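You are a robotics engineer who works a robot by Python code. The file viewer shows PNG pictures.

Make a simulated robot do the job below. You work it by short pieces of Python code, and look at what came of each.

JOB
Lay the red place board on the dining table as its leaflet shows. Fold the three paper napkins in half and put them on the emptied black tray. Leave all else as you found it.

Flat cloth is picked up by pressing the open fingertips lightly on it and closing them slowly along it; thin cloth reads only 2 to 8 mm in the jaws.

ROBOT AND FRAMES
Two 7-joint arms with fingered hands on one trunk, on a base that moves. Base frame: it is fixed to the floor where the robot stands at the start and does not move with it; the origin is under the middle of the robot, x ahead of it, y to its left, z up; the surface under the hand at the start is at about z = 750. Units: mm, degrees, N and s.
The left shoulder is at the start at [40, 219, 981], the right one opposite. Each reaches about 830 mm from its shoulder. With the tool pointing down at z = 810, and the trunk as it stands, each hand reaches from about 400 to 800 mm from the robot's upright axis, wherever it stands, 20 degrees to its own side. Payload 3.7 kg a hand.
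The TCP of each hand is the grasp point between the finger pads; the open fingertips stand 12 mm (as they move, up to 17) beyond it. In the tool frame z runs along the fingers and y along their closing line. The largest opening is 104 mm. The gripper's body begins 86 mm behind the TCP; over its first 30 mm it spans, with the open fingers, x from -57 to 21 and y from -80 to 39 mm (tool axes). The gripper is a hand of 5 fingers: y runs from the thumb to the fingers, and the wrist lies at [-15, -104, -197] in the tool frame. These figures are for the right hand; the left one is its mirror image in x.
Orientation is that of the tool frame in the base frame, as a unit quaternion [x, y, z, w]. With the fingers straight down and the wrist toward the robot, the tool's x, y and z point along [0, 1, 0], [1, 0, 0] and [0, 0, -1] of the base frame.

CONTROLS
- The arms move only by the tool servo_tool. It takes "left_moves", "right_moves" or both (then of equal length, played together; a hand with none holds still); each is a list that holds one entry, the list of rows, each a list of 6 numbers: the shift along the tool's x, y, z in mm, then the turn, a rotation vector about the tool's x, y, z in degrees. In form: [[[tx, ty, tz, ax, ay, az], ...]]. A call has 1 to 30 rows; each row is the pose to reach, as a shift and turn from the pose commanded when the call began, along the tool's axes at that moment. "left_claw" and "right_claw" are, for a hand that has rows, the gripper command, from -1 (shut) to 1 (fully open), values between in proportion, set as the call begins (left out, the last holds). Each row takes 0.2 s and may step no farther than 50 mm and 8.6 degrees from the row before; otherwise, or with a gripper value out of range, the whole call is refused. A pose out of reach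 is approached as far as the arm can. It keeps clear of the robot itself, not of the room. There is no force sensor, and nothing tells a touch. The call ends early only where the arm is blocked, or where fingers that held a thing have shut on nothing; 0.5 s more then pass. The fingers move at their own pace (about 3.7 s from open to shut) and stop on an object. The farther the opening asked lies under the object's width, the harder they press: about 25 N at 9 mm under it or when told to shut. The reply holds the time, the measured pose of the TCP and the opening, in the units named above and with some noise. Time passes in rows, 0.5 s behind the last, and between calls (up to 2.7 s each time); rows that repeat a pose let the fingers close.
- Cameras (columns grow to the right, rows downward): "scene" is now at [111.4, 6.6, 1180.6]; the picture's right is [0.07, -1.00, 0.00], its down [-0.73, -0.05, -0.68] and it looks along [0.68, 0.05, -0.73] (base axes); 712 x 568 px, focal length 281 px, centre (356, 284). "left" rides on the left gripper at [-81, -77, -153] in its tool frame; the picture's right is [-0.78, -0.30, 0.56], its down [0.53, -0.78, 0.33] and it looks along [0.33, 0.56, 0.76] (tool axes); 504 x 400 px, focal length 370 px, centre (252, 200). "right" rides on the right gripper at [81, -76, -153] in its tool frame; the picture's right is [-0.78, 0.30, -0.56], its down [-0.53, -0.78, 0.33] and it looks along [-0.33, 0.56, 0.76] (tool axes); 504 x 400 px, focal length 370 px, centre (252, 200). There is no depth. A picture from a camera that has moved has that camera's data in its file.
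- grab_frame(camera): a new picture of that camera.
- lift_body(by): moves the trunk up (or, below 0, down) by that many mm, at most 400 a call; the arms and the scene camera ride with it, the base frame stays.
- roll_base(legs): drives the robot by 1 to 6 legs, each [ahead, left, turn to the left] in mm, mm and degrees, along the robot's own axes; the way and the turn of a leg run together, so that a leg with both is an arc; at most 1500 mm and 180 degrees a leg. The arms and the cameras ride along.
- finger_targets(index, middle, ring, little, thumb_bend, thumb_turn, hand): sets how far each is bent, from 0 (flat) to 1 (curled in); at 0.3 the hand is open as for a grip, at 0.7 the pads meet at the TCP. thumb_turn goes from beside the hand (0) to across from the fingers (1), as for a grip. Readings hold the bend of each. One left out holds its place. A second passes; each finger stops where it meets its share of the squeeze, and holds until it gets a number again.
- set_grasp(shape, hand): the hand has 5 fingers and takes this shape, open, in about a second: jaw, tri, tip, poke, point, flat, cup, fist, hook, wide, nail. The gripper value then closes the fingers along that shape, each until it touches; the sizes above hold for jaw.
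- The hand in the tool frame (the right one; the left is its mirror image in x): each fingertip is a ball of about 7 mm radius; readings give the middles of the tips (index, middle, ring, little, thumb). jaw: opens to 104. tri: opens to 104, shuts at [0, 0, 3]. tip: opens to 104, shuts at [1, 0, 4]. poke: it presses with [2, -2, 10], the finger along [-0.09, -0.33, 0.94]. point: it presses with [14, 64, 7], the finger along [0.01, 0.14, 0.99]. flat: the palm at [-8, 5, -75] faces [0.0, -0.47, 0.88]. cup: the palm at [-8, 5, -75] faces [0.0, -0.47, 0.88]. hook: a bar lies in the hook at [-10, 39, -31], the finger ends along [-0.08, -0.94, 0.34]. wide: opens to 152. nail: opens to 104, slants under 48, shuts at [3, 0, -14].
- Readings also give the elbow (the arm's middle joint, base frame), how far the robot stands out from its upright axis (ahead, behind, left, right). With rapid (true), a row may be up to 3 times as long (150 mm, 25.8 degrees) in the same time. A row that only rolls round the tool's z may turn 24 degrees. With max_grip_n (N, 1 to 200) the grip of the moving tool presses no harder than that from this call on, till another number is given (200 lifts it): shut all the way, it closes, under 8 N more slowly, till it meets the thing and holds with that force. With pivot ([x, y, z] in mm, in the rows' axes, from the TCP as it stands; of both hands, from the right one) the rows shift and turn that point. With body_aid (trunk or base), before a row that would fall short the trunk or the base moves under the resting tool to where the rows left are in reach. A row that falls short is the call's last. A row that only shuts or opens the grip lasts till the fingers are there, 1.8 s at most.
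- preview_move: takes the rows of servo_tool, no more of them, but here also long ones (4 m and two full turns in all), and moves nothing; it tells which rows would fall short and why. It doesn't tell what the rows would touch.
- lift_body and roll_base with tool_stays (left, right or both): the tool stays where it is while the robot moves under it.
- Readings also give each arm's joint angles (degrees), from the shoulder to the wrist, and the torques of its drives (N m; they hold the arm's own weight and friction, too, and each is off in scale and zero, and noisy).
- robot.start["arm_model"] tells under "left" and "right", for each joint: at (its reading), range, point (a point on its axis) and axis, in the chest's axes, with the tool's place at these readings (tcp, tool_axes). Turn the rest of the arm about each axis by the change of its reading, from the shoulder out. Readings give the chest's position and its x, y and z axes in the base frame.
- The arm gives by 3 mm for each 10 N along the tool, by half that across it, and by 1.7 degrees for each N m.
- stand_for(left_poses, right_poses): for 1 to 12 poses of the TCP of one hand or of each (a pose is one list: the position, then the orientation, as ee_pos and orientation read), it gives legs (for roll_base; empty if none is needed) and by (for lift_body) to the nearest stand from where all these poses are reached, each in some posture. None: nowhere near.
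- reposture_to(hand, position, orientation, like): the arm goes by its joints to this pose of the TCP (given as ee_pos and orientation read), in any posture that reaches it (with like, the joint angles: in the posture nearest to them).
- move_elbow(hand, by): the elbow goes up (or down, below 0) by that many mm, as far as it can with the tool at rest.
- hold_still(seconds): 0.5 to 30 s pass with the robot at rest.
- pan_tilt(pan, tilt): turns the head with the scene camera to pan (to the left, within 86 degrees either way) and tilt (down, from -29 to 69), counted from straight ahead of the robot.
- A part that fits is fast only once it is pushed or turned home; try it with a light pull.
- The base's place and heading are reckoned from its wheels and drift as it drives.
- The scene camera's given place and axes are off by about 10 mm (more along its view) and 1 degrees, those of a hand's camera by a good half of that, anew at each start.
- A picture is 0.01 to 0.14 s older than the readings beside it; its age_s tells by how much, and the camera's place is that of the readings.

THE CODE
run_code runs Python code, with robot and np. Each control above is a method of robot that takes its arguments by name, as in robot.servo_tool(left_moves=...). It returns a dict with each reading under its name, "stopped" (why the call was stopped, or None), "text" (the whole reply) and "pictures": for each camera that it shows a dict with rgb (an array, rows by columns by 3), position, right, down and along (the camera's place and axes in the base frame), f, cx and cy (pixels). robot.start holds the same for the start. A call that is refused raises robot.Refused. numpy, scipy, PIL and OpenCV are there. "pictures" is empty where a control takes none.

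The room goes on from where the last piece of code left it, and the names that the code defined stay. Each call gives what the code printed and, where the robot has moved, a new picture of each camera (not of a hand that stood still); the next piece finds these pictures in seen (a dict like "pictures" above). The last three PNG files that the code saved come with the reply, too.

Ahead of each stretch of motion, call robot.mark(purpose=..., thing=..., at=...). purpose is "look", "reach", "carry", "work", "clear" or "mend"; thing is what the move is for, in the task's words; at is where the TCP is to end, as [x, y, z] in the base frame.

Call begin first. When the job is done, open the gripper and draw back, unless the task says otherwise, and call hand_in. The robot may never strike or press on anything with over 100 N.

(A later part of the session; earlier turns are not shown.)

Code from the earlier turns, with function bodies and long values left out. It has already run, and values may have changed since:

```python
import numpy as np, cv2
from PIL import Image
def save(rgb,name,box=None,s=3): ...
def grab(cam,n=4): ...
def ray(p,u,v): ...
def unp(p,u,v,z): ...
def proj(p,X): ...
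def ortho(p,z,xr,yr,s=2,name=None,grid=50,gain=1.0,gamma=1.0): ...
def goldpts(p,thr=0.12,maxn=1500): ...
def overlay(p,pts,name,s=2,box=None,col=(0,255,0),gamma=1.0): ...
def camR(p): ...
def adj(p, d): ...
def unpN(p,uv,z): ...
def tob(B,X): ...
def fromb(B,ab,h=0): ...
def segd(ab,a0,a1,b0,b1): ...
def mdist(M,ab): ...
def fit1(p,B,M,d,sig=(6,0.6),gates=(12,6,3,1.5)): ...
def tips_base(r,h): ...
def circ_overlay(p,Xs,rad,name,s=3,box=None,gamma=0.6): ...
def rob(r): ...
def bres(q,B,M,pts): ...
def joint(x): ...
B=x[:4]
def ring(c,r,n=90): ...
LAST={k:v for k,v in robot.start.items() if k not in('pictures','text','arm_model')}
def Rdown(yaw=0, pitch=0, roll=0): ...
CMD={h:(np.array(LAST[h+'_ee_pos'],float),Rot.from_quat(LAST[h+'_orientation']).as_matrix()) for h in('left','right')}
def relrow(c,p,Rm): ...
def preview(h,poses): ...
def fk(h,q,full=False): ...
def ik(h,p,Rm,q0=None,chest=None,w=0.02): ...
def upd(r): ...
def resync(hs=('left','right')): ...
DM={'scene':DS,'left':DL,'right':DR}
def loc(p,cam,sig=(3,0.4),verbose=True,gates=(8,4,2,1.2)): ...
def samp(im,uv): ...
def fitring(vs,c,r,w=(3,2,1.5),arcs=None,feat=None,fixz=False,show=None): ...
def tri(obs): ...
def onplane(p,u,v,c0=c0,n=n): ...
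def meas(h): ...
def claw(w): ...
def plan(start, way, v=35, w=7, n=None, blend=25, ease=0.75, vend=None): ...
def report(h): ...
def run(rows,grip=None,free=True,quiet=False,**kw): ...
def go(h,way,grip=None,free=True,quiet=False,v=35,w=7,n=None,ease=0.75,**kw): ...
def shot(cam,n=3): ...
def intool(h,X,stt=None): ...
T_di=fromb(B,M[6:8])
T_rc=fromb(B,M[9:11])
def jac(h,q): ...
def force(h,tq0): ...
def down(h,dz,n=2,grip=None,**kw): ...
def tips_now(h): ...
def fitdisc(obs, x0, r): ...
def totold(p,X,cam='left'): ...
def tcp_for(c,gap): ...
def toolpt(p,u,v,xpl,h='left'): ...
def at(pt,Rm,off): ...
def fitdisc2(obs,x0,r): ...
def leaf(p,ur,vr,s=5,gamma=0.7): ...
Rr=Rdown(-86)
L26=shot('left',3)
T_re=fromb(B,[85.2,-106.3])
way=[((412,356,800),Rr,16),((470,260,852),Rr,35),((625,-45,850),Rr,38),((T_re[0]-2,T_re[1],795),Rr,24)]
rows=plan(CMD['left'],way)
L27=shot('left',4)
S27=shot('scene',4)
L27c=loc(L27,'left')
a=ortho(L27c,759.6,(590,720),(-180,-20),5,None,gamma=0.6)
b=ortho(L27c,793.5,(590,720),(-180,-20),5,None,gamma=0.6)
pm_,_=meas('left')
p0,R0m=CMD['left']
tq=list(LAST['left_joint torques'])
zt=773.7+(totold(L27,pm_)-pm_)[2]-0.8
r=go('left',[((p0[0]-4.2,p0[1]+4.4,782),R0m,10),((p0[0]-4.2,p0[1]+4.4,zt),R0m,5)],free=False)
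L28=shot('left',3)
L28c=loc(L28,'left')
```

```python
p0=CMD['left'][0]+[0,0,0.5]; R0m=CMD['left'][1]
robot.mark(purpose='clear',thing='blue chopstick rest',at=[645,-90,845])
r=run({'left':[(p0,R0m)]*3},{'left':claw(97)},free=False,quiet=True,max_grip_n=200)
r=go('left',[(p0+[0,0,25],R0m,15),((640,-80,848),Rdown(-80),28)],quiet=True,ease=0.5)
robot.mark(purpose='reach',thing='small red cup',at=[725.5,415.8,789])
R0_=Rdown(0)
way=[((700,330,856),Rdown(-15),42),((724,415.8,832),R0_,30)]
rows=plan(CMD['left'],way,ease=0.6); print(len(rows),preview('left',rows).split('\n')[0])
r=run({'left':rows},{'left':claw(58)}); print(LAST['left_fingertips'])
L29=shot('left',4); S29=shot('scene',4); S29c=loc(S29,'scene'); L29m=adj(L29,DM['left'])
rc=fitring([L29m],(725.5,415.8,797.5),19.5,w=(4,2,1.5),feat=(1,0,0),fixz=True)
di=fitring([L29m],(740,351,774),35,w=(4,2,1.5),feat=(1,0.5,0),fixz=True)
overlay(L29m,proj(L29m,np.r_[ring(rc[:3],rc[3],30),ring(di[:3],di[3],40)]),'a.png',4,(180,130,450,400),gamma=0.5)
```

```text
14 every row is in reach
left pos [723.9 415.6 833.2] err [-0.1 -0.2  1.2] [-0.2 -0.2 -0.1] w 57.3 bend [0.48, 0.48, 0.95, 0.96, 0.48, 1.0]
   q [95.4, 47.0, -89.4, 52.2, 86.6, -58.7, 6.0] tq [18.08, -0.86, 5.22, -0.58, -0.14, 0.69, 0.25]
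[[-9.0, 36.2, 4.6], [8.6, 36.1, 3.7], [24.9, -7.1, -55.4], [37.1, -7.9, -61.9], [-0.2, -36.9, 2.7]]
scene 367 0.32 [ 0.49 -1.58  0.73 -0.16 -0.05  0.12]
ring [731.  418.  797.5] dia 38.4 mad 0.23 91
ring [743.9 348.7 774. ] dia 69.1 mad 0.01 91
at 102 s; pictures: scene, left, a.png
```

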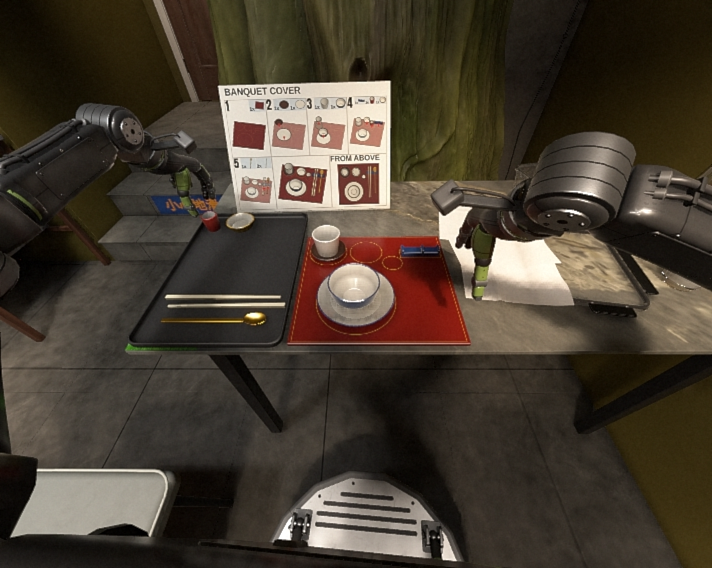

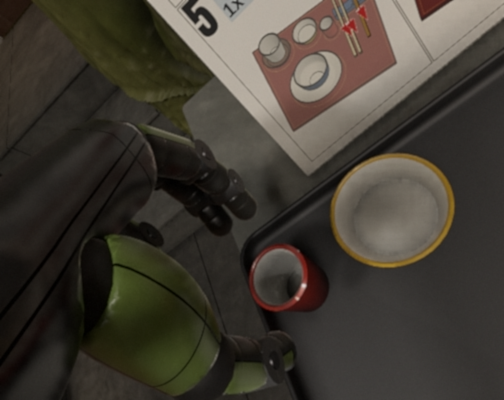

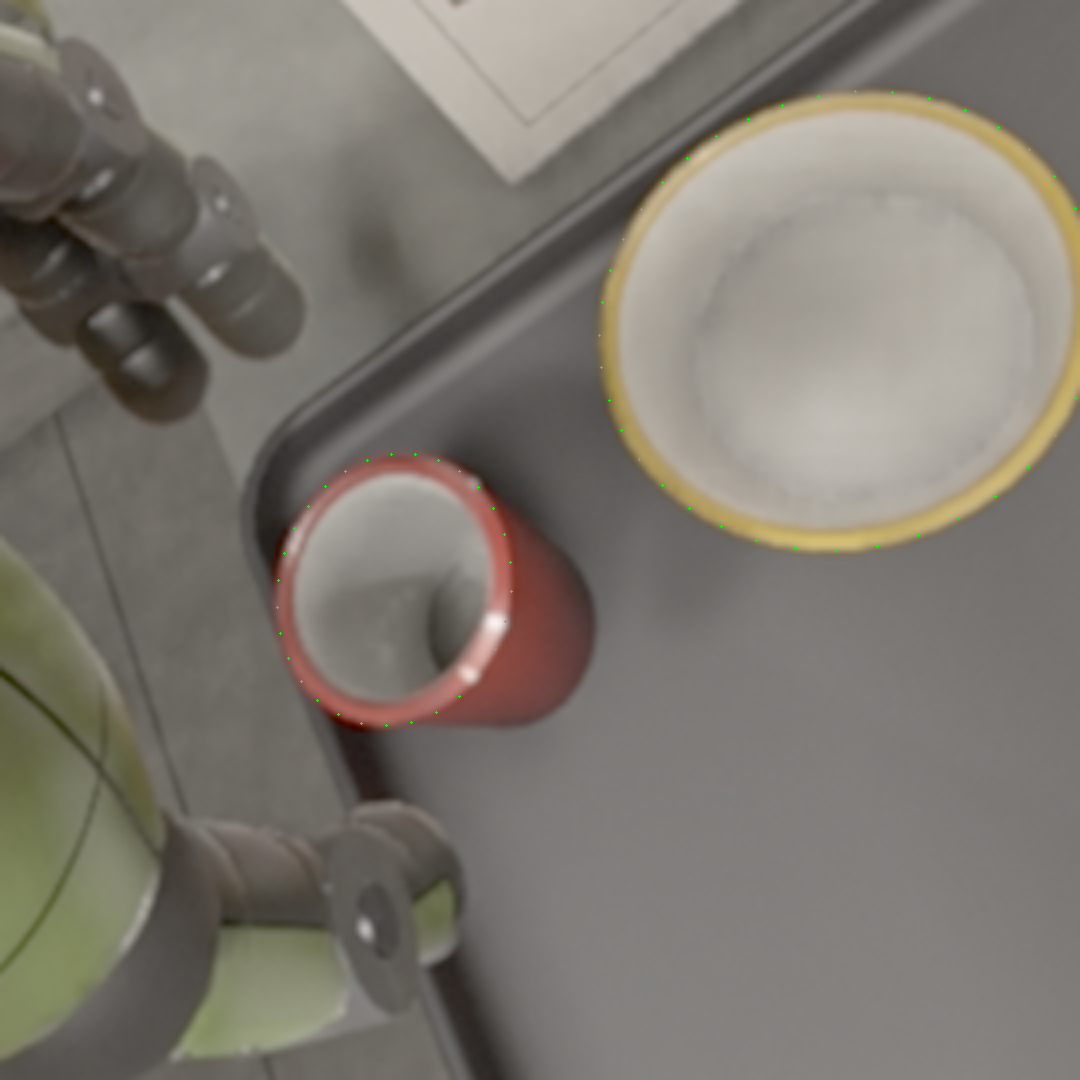

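```python
bs=fitring([L29m],(729,416,756),16.5,w=(4,2,1.5),feat=(1,0,-1),arcs=[[(-190,-80)]],fixz=True)
o=L29m['position']
for z in (797.5,800,802,804): print(z,(o+(rc[:3]-o)*(z-o[2])/(rc[2]-o[2])).round(1))
```

```text
ring [731.8 419.3 756. ] dia 30.1 mad 0.04 38
797.5 [731.  418.  797.5]
800 [730.  416.9 800. ]
802 [729.1 416.  802. ]
804 [728.3 415.1 804. ]
at 102 s; pictures: none, as the robot has not moved
```

```python
r=go('left',[((731,418,812),R0_,15),((731,418,789),R0_,10)],quiet=True)
p0,R0m=CMD['left']
r=run({'left':[(p0,R0m)]*5},{'left':-1},free=False,max_grip_n=9); print(LAST['left_fingertips'])
if 22<LAST['left_width']<42:
    robot.mark(purpose='carry',thing='small red cup',at=[T_rc[0],T_rc[1],793])
    Rq=Rdown(-10)
    way=[((729,416,825),R0_,18),((700,330,868),R0_,35),((630,-10,866),Rq,38),((T_rc[0]-2,T_rc[1],812),Rq,22)]
    r=go('left',way); print(LAST['left_fingertips'])
    L30=shot('left',3); S30=shot('scene',4); S30c=loc(S30,'scene'); L30c=loc(L30,'left')
    rc2=fitring([L30c,S30c],(T_rc[0],T_rc[1],820),19.2,w=(4,2,1.5),arcs=[[(-190,20)],[(-170,60)]])
    a=ortho(L30c,759.6,(560,700),(-120,40),5,None,gamma=0.6); b=ortho(L30c,rc2[2],(560,700),(-120,40),5,None,gamma=0.6)
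    Image.fromarray(np.concatenate([a,b],1)).save('a.png')
```

```text
left pos [730.9 417.9 789.4] err [-0.1  0.   0.3] [-0.2 -0.1 -0.1] w 30.4 bend [0.6, 0.59, 1.0, 1.0, 0.57, 1.0]
   q [90.2, 45.8, -88.5, 49.6, 86.4, -54.1, 4.6] tq [18.48, -0.24, 5.02, -0.58, -0.05, 0.82, 0.16]
[[-9.0, 20.9, 3.8], [9.5, 21.4, 4.1], [24.7, -5.2, -65.0], [36.8, -5.9, -70.6], [0.9, -23.6, 2.5]]
left pos [621.3 -35.8 811.7] err [ 0.4  0.5 -0.3] [0.1 0.2 0. ] w 29.2 bend [0.6, 0.6, 1.0, 1.0, 0.58, 1.0]
   q [98.0, 12.5, -95.7, 84.2, 64.3, -70.6, 68.0] tq [18.23, 0.89, 6.12, -1.18, -0.78, 0.41, 0.22]
[[-9.0, 20.9, 3.8], [9.5, 21.4, 4.1], [25.1, -4.5, -65.6], [36.8, -5.9, -70.6], [-1.7, -24.2, 3.0]]
scene 359 0.34 [ 0.41 -1.32  0.69 -0.13 -0.03  0.12]
left 781 0.29 [-3.14 -2.01  1.54  0.08  0.59 -0.09]
ring [624.4 -36.3 817.5] dia 37.8 mad 0.41 109
at 111 s; pictures: scene, left, a.png
```

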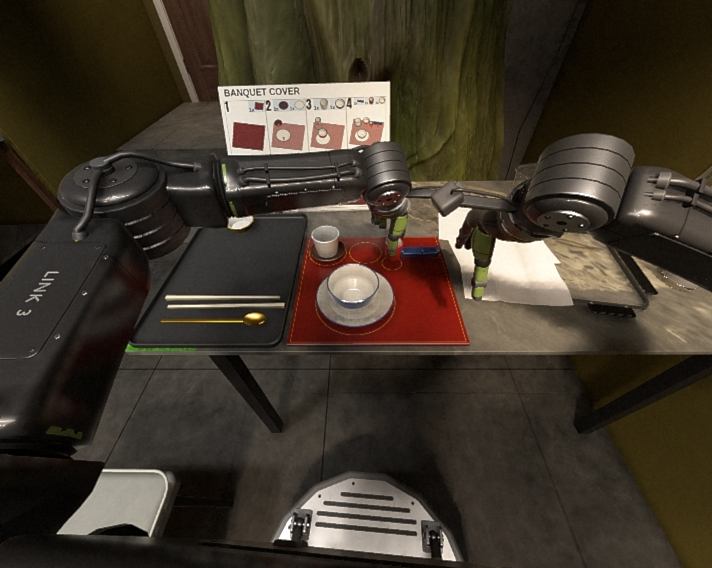

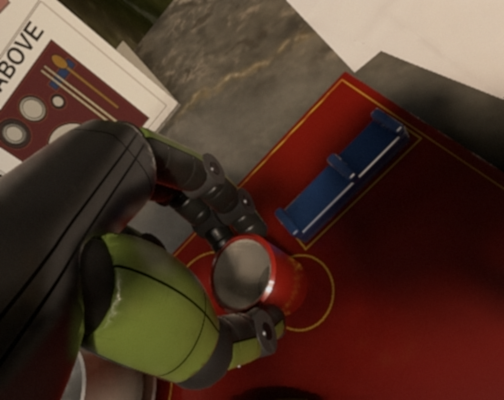

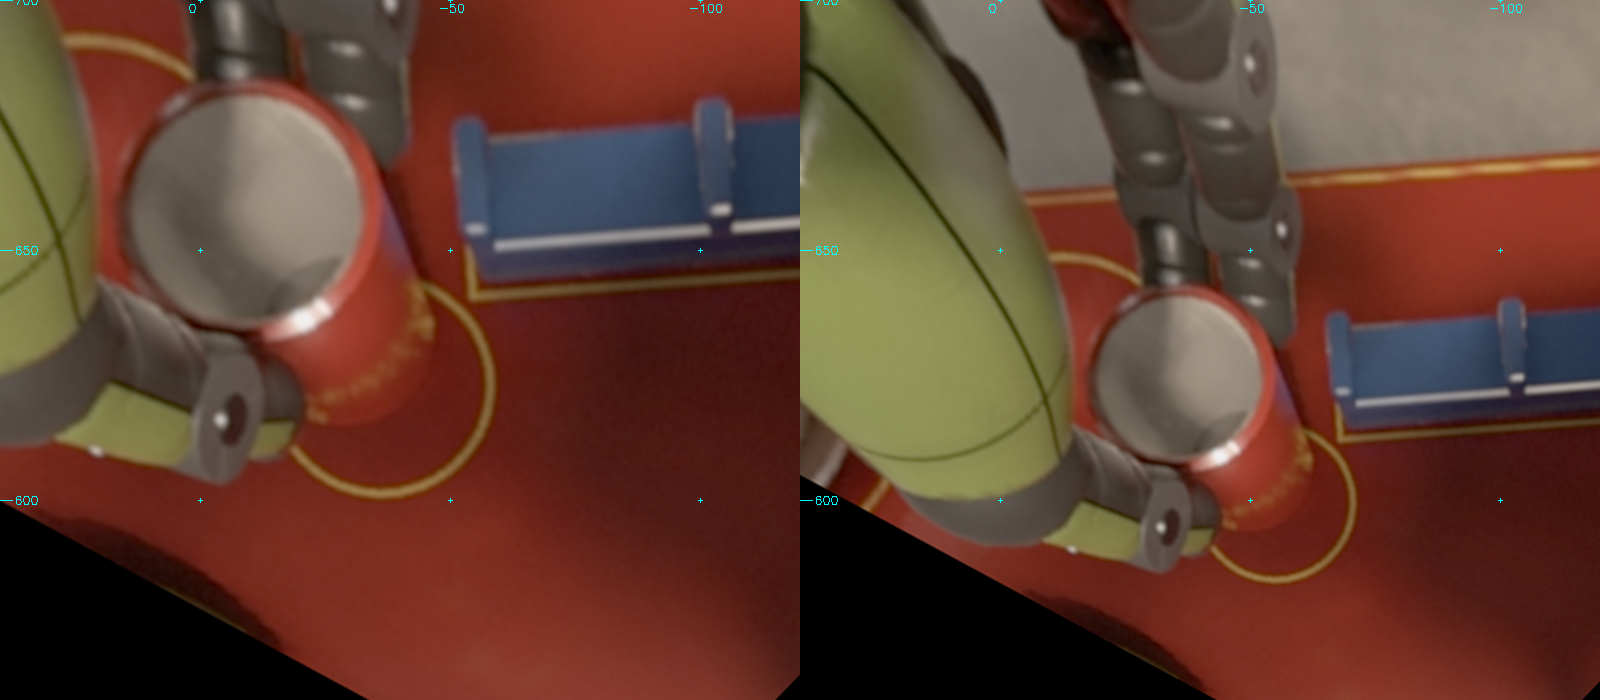

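```python
p0,R0m=CMD['left']; tq=list(LAST['left_joint torques'])
r=go('left',[((p0[0]-1,p0[1],801),R0m,10),((p0[0]-1,p0[1],793),R0m,5)],free=False); print(force('left',tq))
```

```text
left pos [620.1 -35.6 792.5] err [ 0.1  0.6 -0.5] [0.1 0.2 0. ] w 29.2 bend [0.6, 0.6, 1.0, 1.0, 0.58, 1.0]
   q [96.9, 12.5, -97.6, 84.8, 62.8, -68.9, 69.7] tq [17.34, 1.03, 6.16, -1.09, -0.78, 0.38, 0.17]
[-0.07653787 -0.06393378  0.42670152]
at 112 s; pictures: scene, left
```

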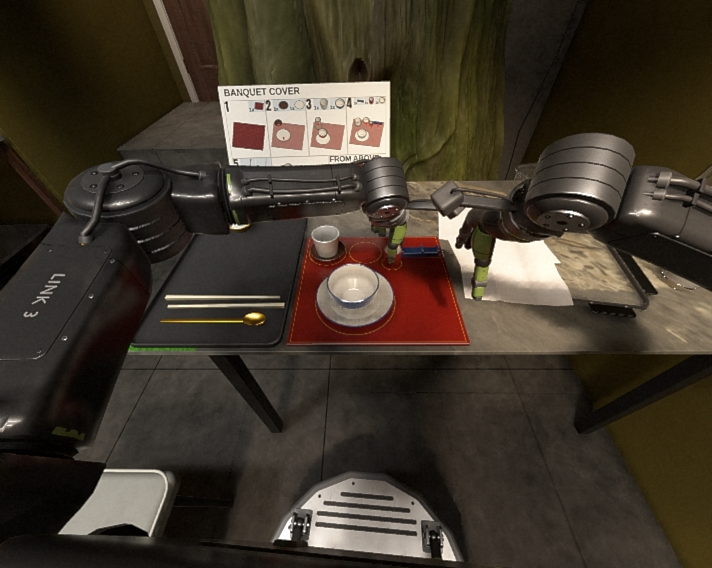

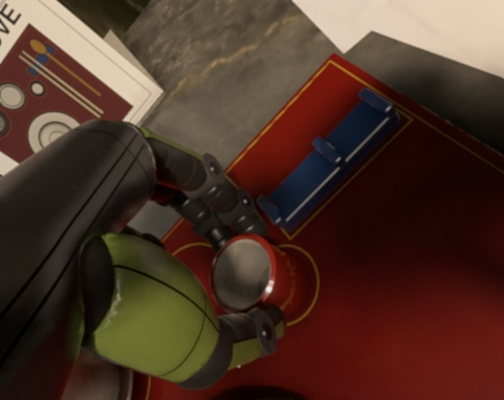

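```python
r=down('left',2,n=1)
```

```text
left pos [620.5 -35.6 792.1] err [0.5 0.6 1.1] [0.1 0.  0. ] w 29.2 bend [0.6, 0.6, 1.0, 1.0, 0.58, 1.0]
   q [96.8, 12.5, -97.6, 84.6, 62.7, -68.8, 69.7] tq [16.68, 0.53, 4.95, -1.86, -0.78, 0.27, 0.21]
dF [-1.6  0.1  3.1] [[-9.0, 20.9, 3.8], [9.5, 21.4, 4.1], [25.1, -4.5, -65.6], [36.8, -5.9, -70.6], [-1.7, -24.2, 3.0]]
at 113 s; pictures: scene
```

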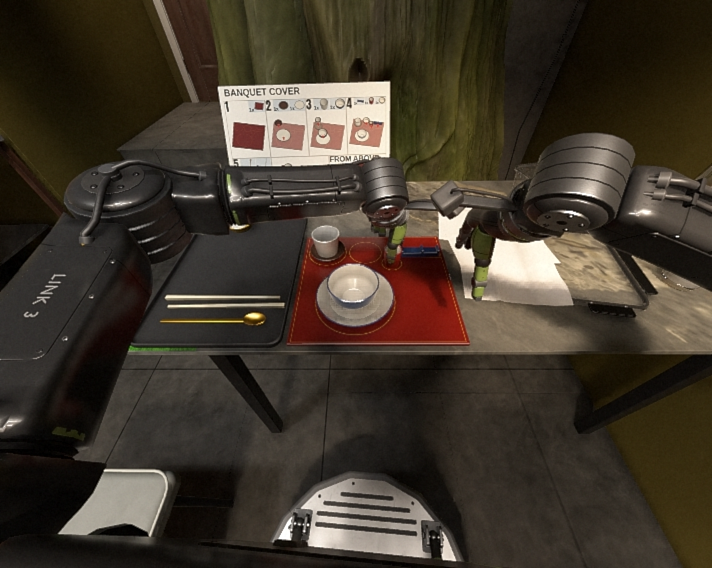

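```python
p0=CMD['left'][0]+[0,0,1.0]; R0m=CMD['left'][1]
robot.mark(purpose='clear',thing='small red cup',at=[622,-25,850])
r=run({'left':[(p0,R0m)]*3},{'left':claw(56)},free=False,quiet=True,max_grip_n=200)
Rd=Rdown(68)
robot.mark(purpose='reach',thing='sauce dish',at=[743,349,773])
way=[(p0+[0,0,28],R0m,16),((635,10,856),Rdown(0),28),((715,260,852),Rdown(52),40),((742,349,815),Rd,28)]
rows=plan(CMD['left'],way,ease=0.6); print(len(rows),preview('left',rows).split('\n')[0])
r=run({'left':rows},{'left':claw(82)}); print(LAST['left_fingertips'])
L31=shot('left',4); S31=shot('scene',4); S31c=loc(S31,'scene'); L31m=adj(L31,DM['left'])
di=fitring([L31m],(743,349,774),34.6,w=(5,2,1.5),feat=(1,0.5,0),fixz=True)
ortho(L31m,768,(670,820),(270,450),5,'a.png',gamma=0.6)
```

```text
16 every row is in reach
left pos [742.5 349.2 815.3] err [0.5 0.2 0.3] [ 0.2 -0.  -0.1] w 82.3 bend [0.39, 0.39, 0.95, 0.96, 0.38, 0.98]
   q [96.4, 20.4, -101.1, 35.3, 63.7, -85.1, 83.9] tq [21.36, -0.75, 2.86, -1.55, -0.85, 0.12, 0.14]
[[-8.7, 47.8, 3.9], [9.2, 47.6, 4.3], [25.2, -8.0, -56.0], [35.6, -7.6, -62.3], [-0.5, -48.3, 3.1]]
scene 355 0.34 [ 0.68 -1.37  0.63 -0.14 -0.06  0.18]
ring [742.4 351.1 774. ] dia 69.5 mad 0.24 91
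at 118 s; pictures: scene, left, a.png
```

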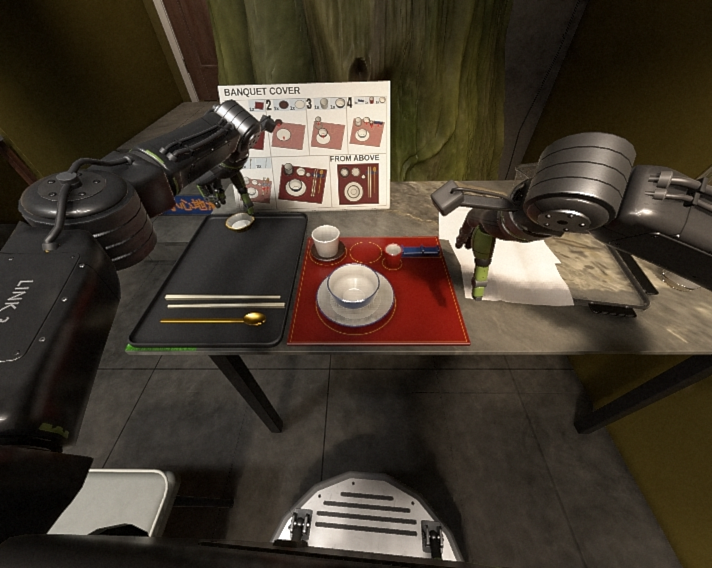

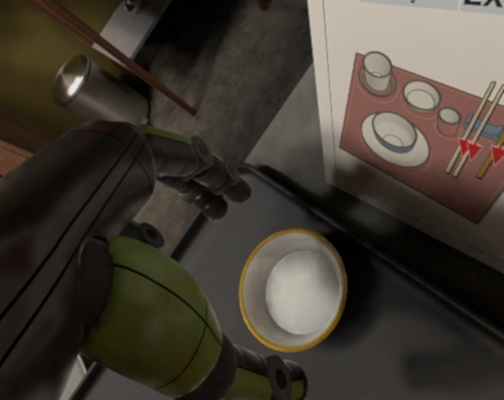

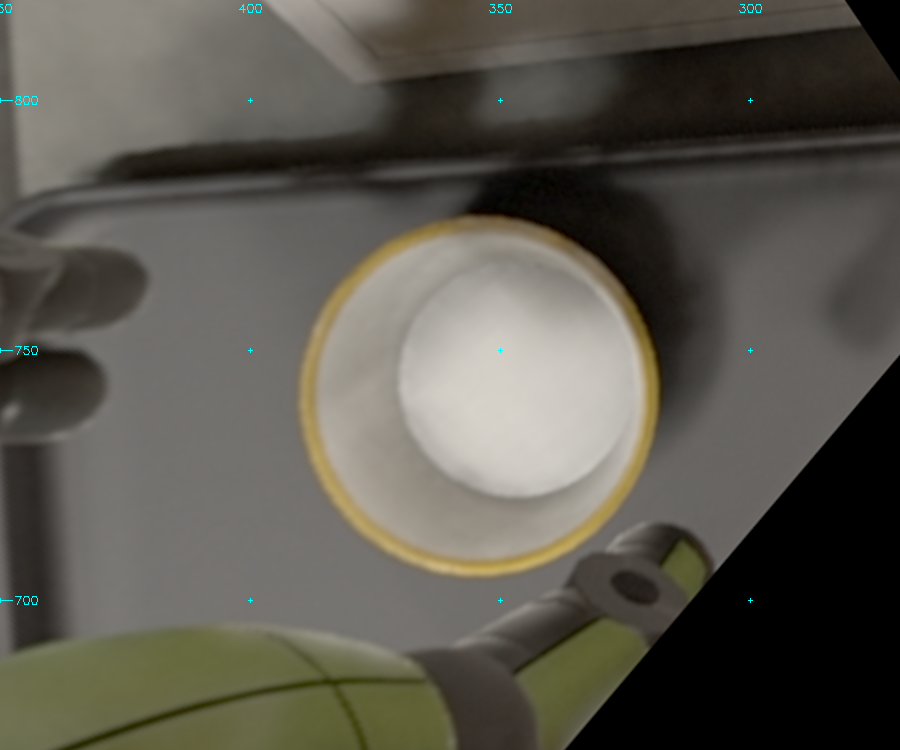

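```python
r=go('left',[((742.2,351,790),Rd,14),((742.2,351,772.5),Rd,9)],quiet=True)
p0,R0m=CMD['left']
r=run({'left':[(p0,R0m)]*5},{'left':-1},free=False,max_grip_n=9); print(LAST['left_fingertips'])
L32=shot('left',3)
circ_overlay(adj(L32,DM['left']),tips_base(LAST,'left'),7,'a.png',4,(130,140,380,400),gamma=0.5)
d3=fitring([adj(L32,DM['left'])],(742.4,351,774),34.6,w=(5,2,1.5),feat=(1,0.5,0),arcs=[[(-100,90)]],fixz=True)
```

```text
left pos [742.  351.3 772.6] err [-0.2  0.2  0. ] [ 0.2 -0.  -0.1] w 56.6 bend [0.49, 0.49, 1.0, 1.0, 0.47, 1.0]
   q [92.2, 21.0, -100.7, 36.1, 62.0, -82.1, 86.6] tq [21.34, 0.21, 2.93, -1.61, -0.89, 0.12, 0.23]
[[-9.0, 34.3, 4.0], [9.7, 33.4, 4.0], [24.3, -5.8, -63.9], [37.6, -6.1, -67.9], [0.2, -38.1, 3.1]]
ring [742.7 352.5 774. ] dia 69.3 mad 0.05 63
at 122 s; pictures: scene, left, a.png
```

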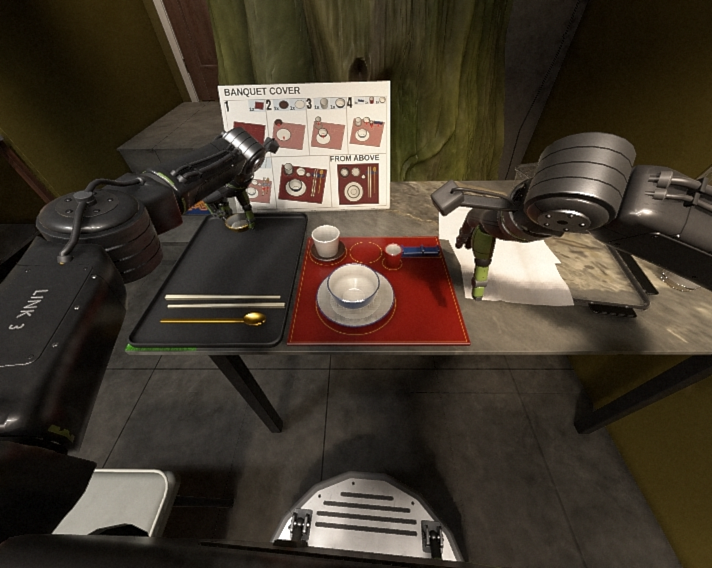

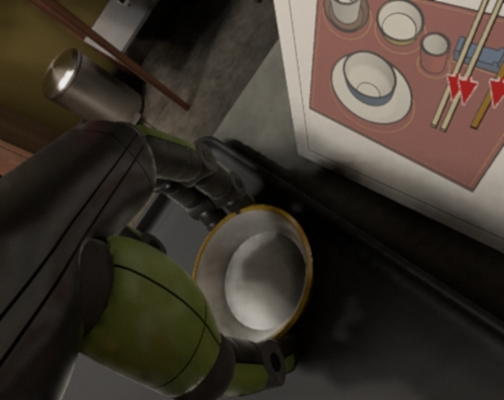

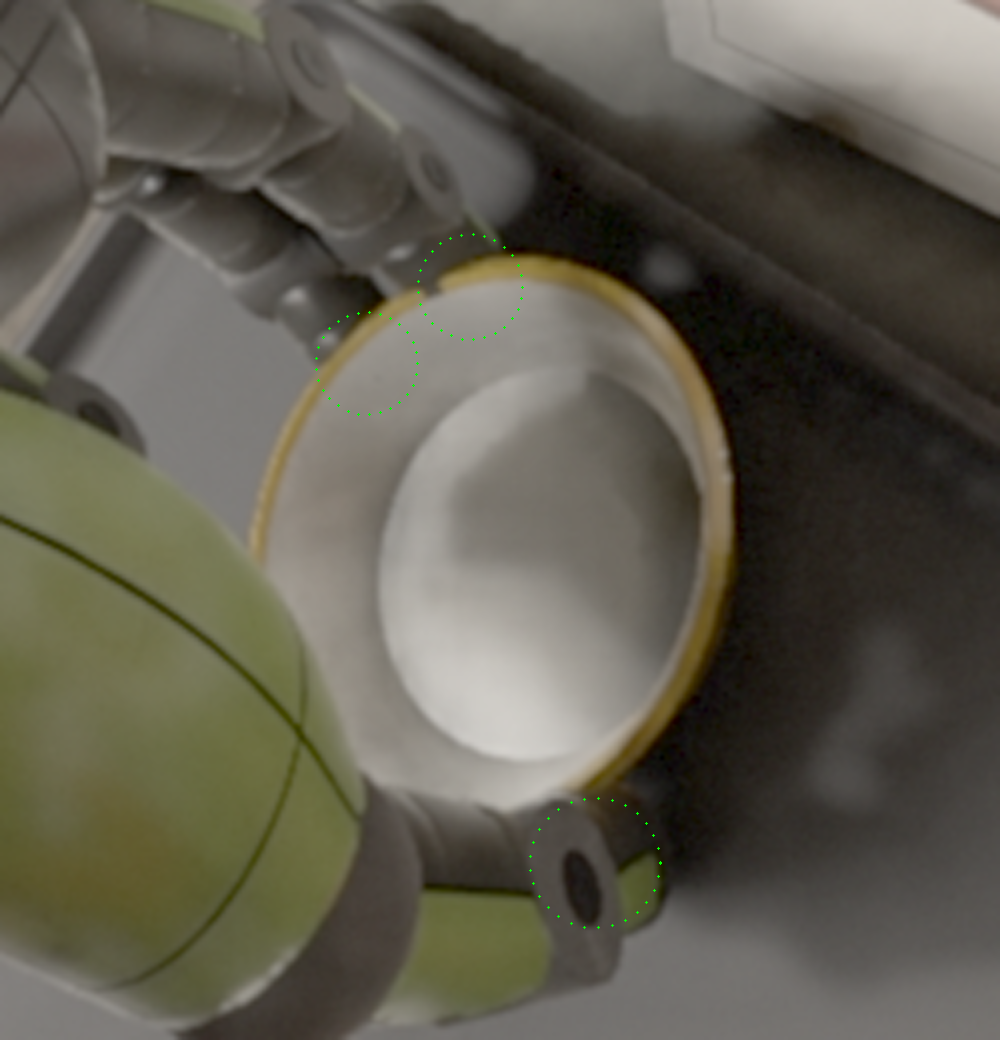

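```python
robot.mark(purpose='carry',thing='sauce dish',at=[T_di[0],T_di[1],776])
Rq=Rdown(5)
way=[((738,349,805),Rd,16),((712,250,850),Rdown(48),32),((T_di[0]+2,T_di[1]+12,850),Rq,34),((T_di[0]-1,T_di[1],800),Rq,20)]
r=go('left',way); print(LAST['left_fingertips'])
L33=shot('left',3); S33=shot('scene',4); S33c=loc(S33,'scene'); L33c=loc(L33,'left')
d4=fitring([L33c],(T_di[0],T_di[1],801.5),34.6,w=(5,2,1.5),feat=(1,1,0),arcs=[[(-165,30)]],fixz=True)
a=ortho(L33c,759.6,(590,730),(-60,100),5,None,gamma=0.6); b=ortho(L33c,801.5,(590,730),(-60,100),5,None,gamma=0.6)
Image.fromarray(np.concatenate([a,b],1)).save('a.png'); pm_,_=meas('left'); print(totold(L33,pm_)-pm_)
```

```text
left pos [655.2  24.5 799.8] err [ 0.5  0.3 -0.2] [0.1 0.1 0.1] w 56.2 bend [0.49, 0.49, 1.0, 1.0, 0.47, 1.0]
   q [97.9, 15.6, -98.4, 80.7, 62.7, -73.8, 76.1] tq [18.89, 0.92, 6.47, -1.5, -0.78, 0.41, 0.18]
[[-9.0, 34.3, 4.0], [9.7, 33.4, 4.0], [25.2, -4.3, -65.3], [36.5, -5.2, -71.5], [0.2, -38.1, 3.1]]
scene 343 0.3 [ 0.62 -1.03  0.66 -0.1  -0.04  0.13]
left 843 0.13 [-0.67 -1.78  1.34 -0.23  0.22  0.03]
ring [657.3  22.8 801.5] dia 67.9 mad 0.24 64
[-1.50166488  0.03357615  0.5487041 ]
at 126 s; pictures: scene, left, a.png
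```

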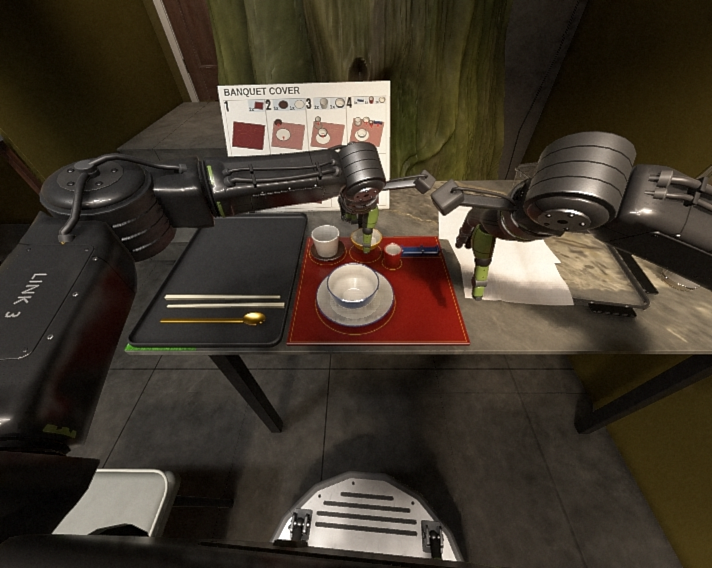

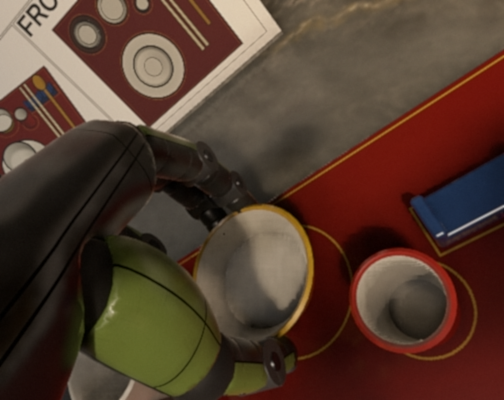

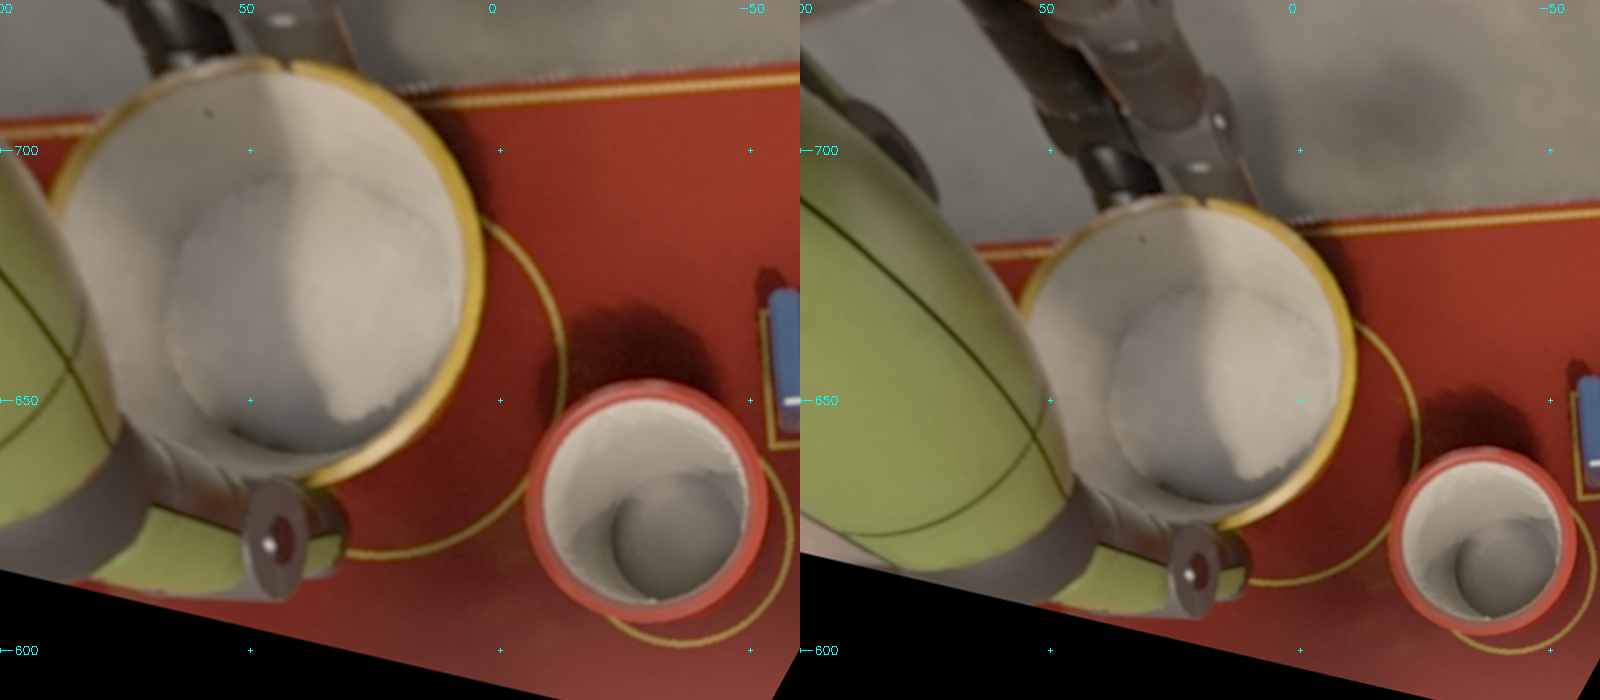

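```python
p0,R0m=CMD['left']; tq=list(LAST['left_joint torques'])
r=go('left',[((p0[0]-1.7,p0[1]+0.8,784),R0m,10),((p0[0]-1.7,p0[1]+0.8,775),R0m,5)],free=False); print(force('left',tq))
```

```text
left pos [653.2  24.8 775.1] err [ 0.1 -0.3  0.1] [-0.  -0.   0.1] w 56.2 bend [0.49, 0.49, 1.0, 1.0, 0.47, 1.0]
   q [96.4, 15.6, -100.7, 81.4, 60.9, -71.6, 78.5] tq [18.4, 0.0, 5.92, -1.63, -0.64, 0.14, 0.14]
[ 0.77882162 -0.76908729  0.78409795]
at 128 s; pictures: scene, left
```

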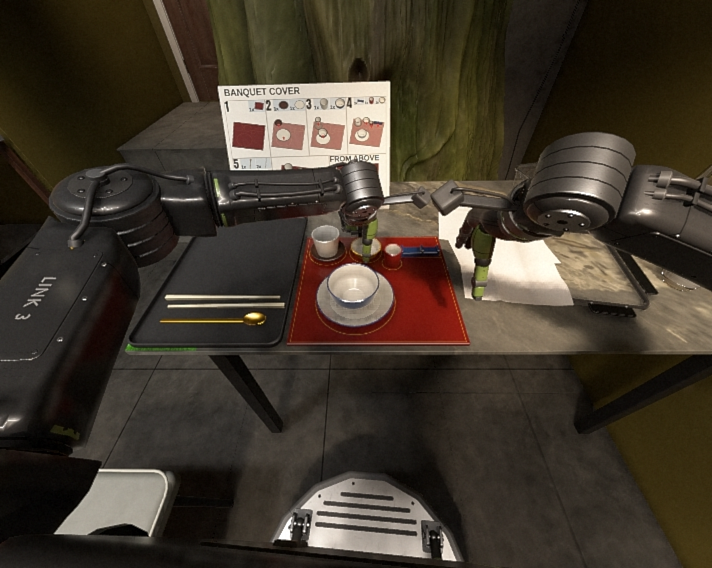

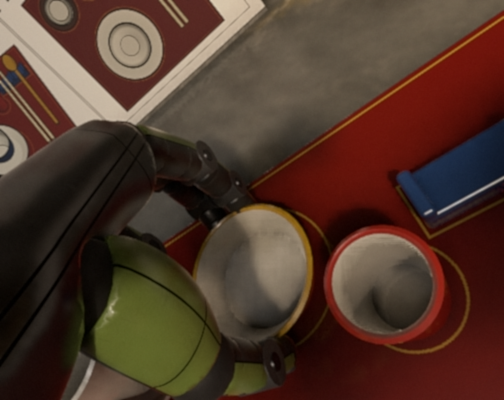

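```python
p0=CMD['left'][0]+[0,0,-0.6]; R0m=CMD['left'][1]
robot.mark(purpose='clear',thing='sauce dish',at=[652,26,850])
r=run({'left':[(p0,R0m)]*4},{'left':claw(80)},free=False,quiet=True,max_grip_n=200)
r=go('left',[(p0+[0,0,30],R0m,16),((650,30,846),R0m,26)],quiet=True,ease=0.5)
robot.mark(purpose='reach',thing='near chopstick',at=[481,266,766])
Rk=Rdown(4.3,1.5)
rl=plan(CMD['left'],[((520,215,848),Rk,32),((481,266,800),Rk,24)],ease=0.6)
rr=plan(CMD['right'],[((560,-400,920),Rdown(0))],n=len(rl))
print(len(rl),robot.preview_move(left_moves=[[relrow(CMD['left'],*x) for x in rl]],right_moves=[[relrow(CMD['right'],*x) for x in rr]])['text'].split('\n')[0])
r=run({'left':rl,'right':rr},{'left':claw(16)}); print(LAST['left_fingertips'])
L34=shot('left',4); S34=shot('scene',8); R34=shot('right',6); S34c=loc(S34,'scene'); L34m=adj(L34,DM['left'])
ortho(L34m,763,(420,540),(160,420),5,'a.png',gamma=0.6)
```

```text
12 every row is in reach
left pos [481.  266.2 800.3] err [0.  0.2 0.3] [-0.2 -0.1 -0.2] w 14.8 bend [0.64, 0.65, 0.95, 0.96, 0.65, 1.0]
   q [100.9, 73.2, -99.2, 133.2, 57.4, -72.9, 69.9] tq [10.68, -1.75, 5.67, -0.7, -0.77, 0.31, 0.17]
right pos [ 558.  -400.5  922. ] err [-2.  -0.5  2. ] [-0.2 -0.5 -0.2] w 103.7 bend [0.3, 0.3, 0.3, 0.3, 0.3, 0.97]
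   q [84.6, 71.5, -57.0, 98.5, 76.2, -83.8, 23.9] tq [10.37, -0.2, 6.24, 0.45, -0.34, 0.62, 0.0]
[[-8.8, 14.3, 3.8], [9.1, 14.3, 3.8], [25.6, -6.9, -55.7], [36.3, -7.7, -62.1], [-0.1, -14.8, 2.9]]
scene 306 0.33 [ 0.35 -0.61  0.21 -0.04 -0.02  0.09]
at 134 s; pictures: scene, right, left, a.png
```

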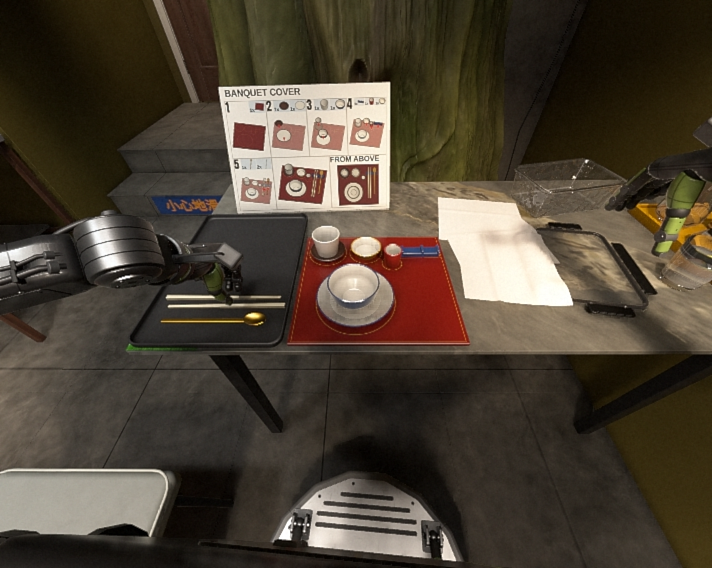

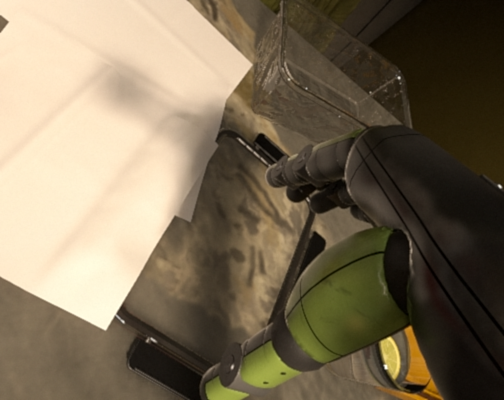

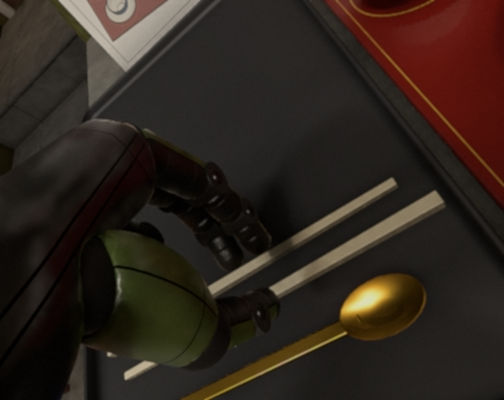

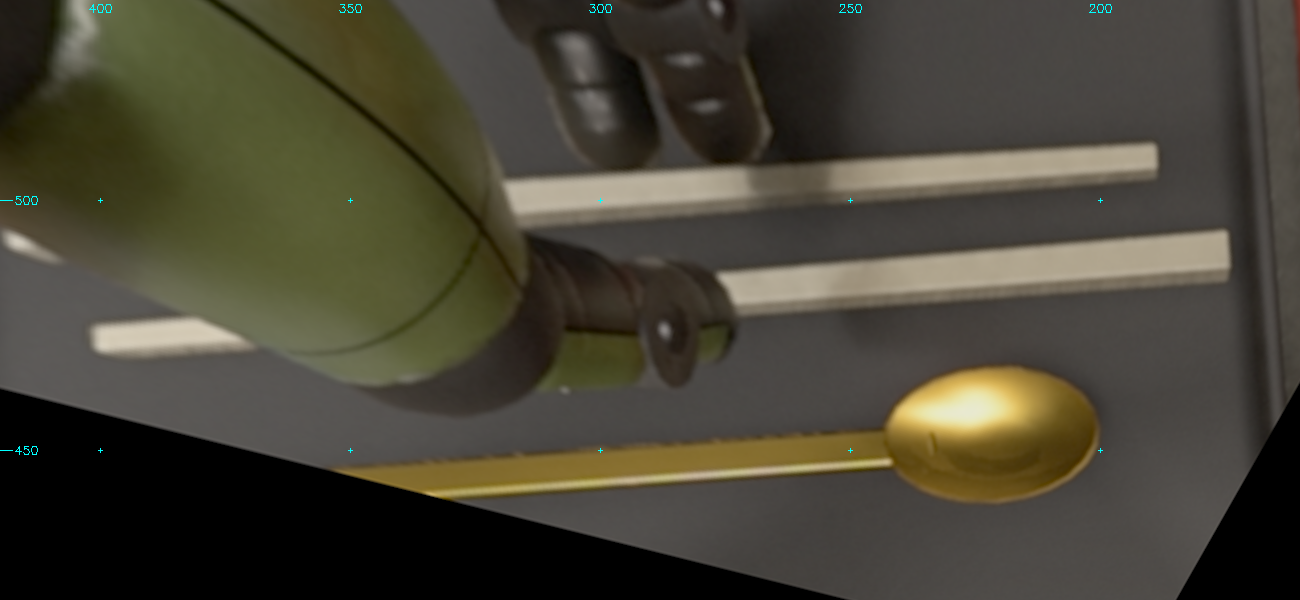

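```python
tq=list(LAST['left_joint torques'])
r=go('left',[((478.6,266,778),Rk,12),((478.6,266,765.5),Rk,6)],free=False); print(force('left',tq),LAST['left_fingertips'])
L35=shot('left',3); L35m=adj(L35,DM['left'])
circ_overlay(L35m,tips_base(LAST,'left'),7,'a.png',6,(170,190,370,360),gamma=0.5)
```

```text
left pos [478.4 265.8 767. ] err [-0.2 -0.2  1.5] [-0.2  0.  -0.1] w 14.8 bend [0.64, 0.65, 0.95, 0.96, 0.65, 1.0]
   q [98.4, 73.0, -104.4, 133.5, 50.5, -69.3, 73.6] tq [8.23, -0.33, 4.63, -0.8, -0.59, 0.24, 0.15]
[-0.94568783 -0.02151324  3.90422274] [[-8.8, 14.3, 3.8], [9.1, 14.3, 3.8], [25.6, -6.9, -55.7], [36.3, -7.7, -62.1], [-0.1, -14.8, 2.9]]
at 136 s; pictures: scene, left, a.png
```

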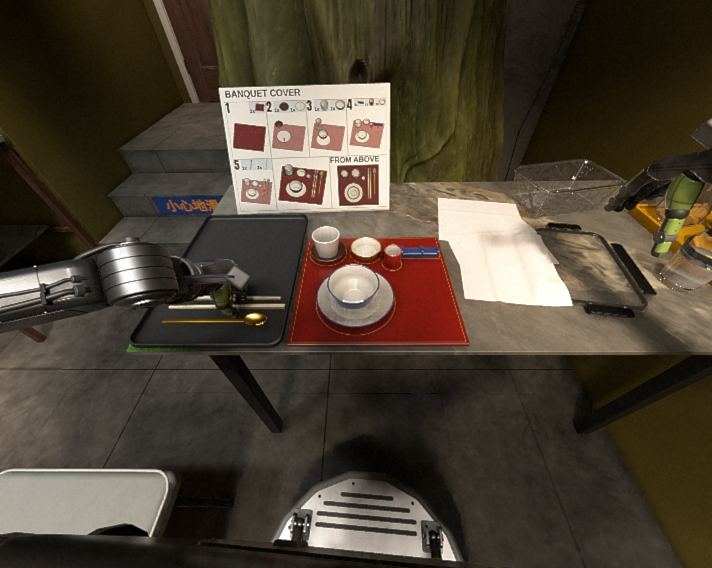

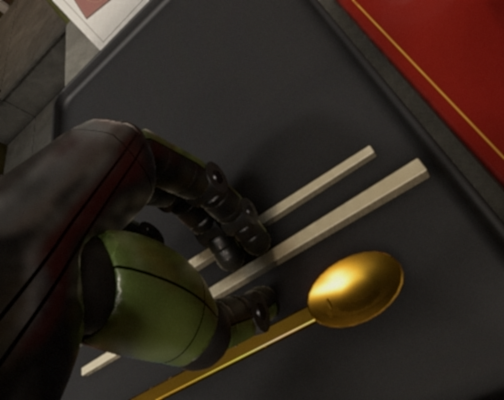

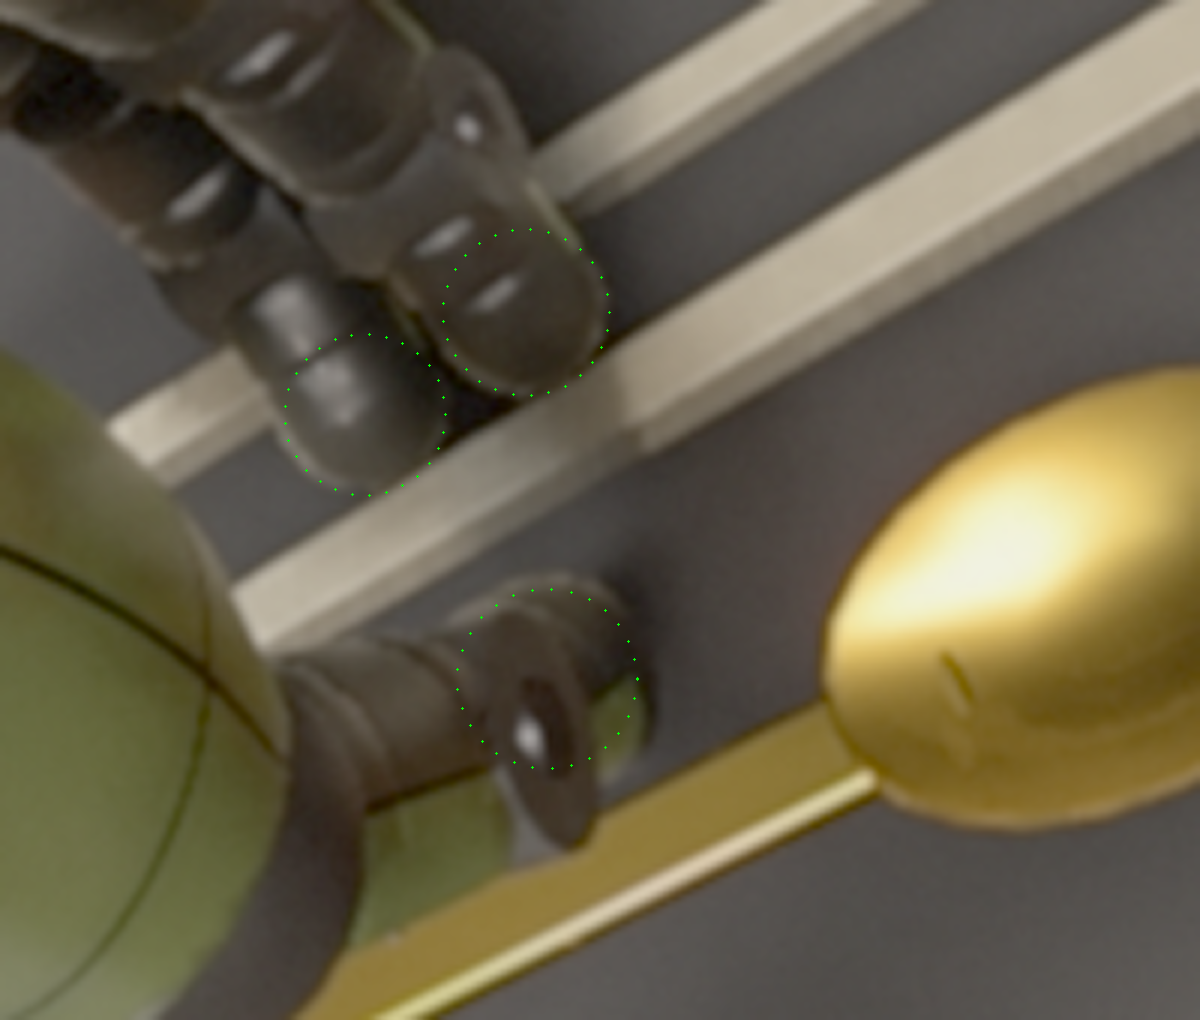

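```python
p0,R0m=CMD['left']
r=run({'left':[(p0,R0m)]*5},{'left':-1},free=False,max_grip_n=6); print(LAST['left_fingertips'])
L36=shot('left',2)
circ_overlay(adj(L36,DM['left']),tips_base(LAST,'left'),7,'a.png',6,(170,190,370,360),gamma=0.5)
```

```text
left pos [478.7 266.  767.7] err [0.1 0.  2.2] [-0.2 -0.1 -0.2] w 0.0 bend [0.7, 0.7, 0.99, 1.0, 0.7, 1.0]
   q [98.4, 73.0, -104.3, 133.4, 50.5, -69.2, 73.6] tq [8.0, -0.98, 3.83, -0.49, -0.35, 0.06, 0.1]
[[-9.2, 4.3, 4.3], [7.6, 6.8, 3.6], [25.5, -6.6, -61.2], [36.3, -7.0, -67.0], [-0.2, -10.7, 3.8]]
at 138 s; pictures: scene, left, a.png
```

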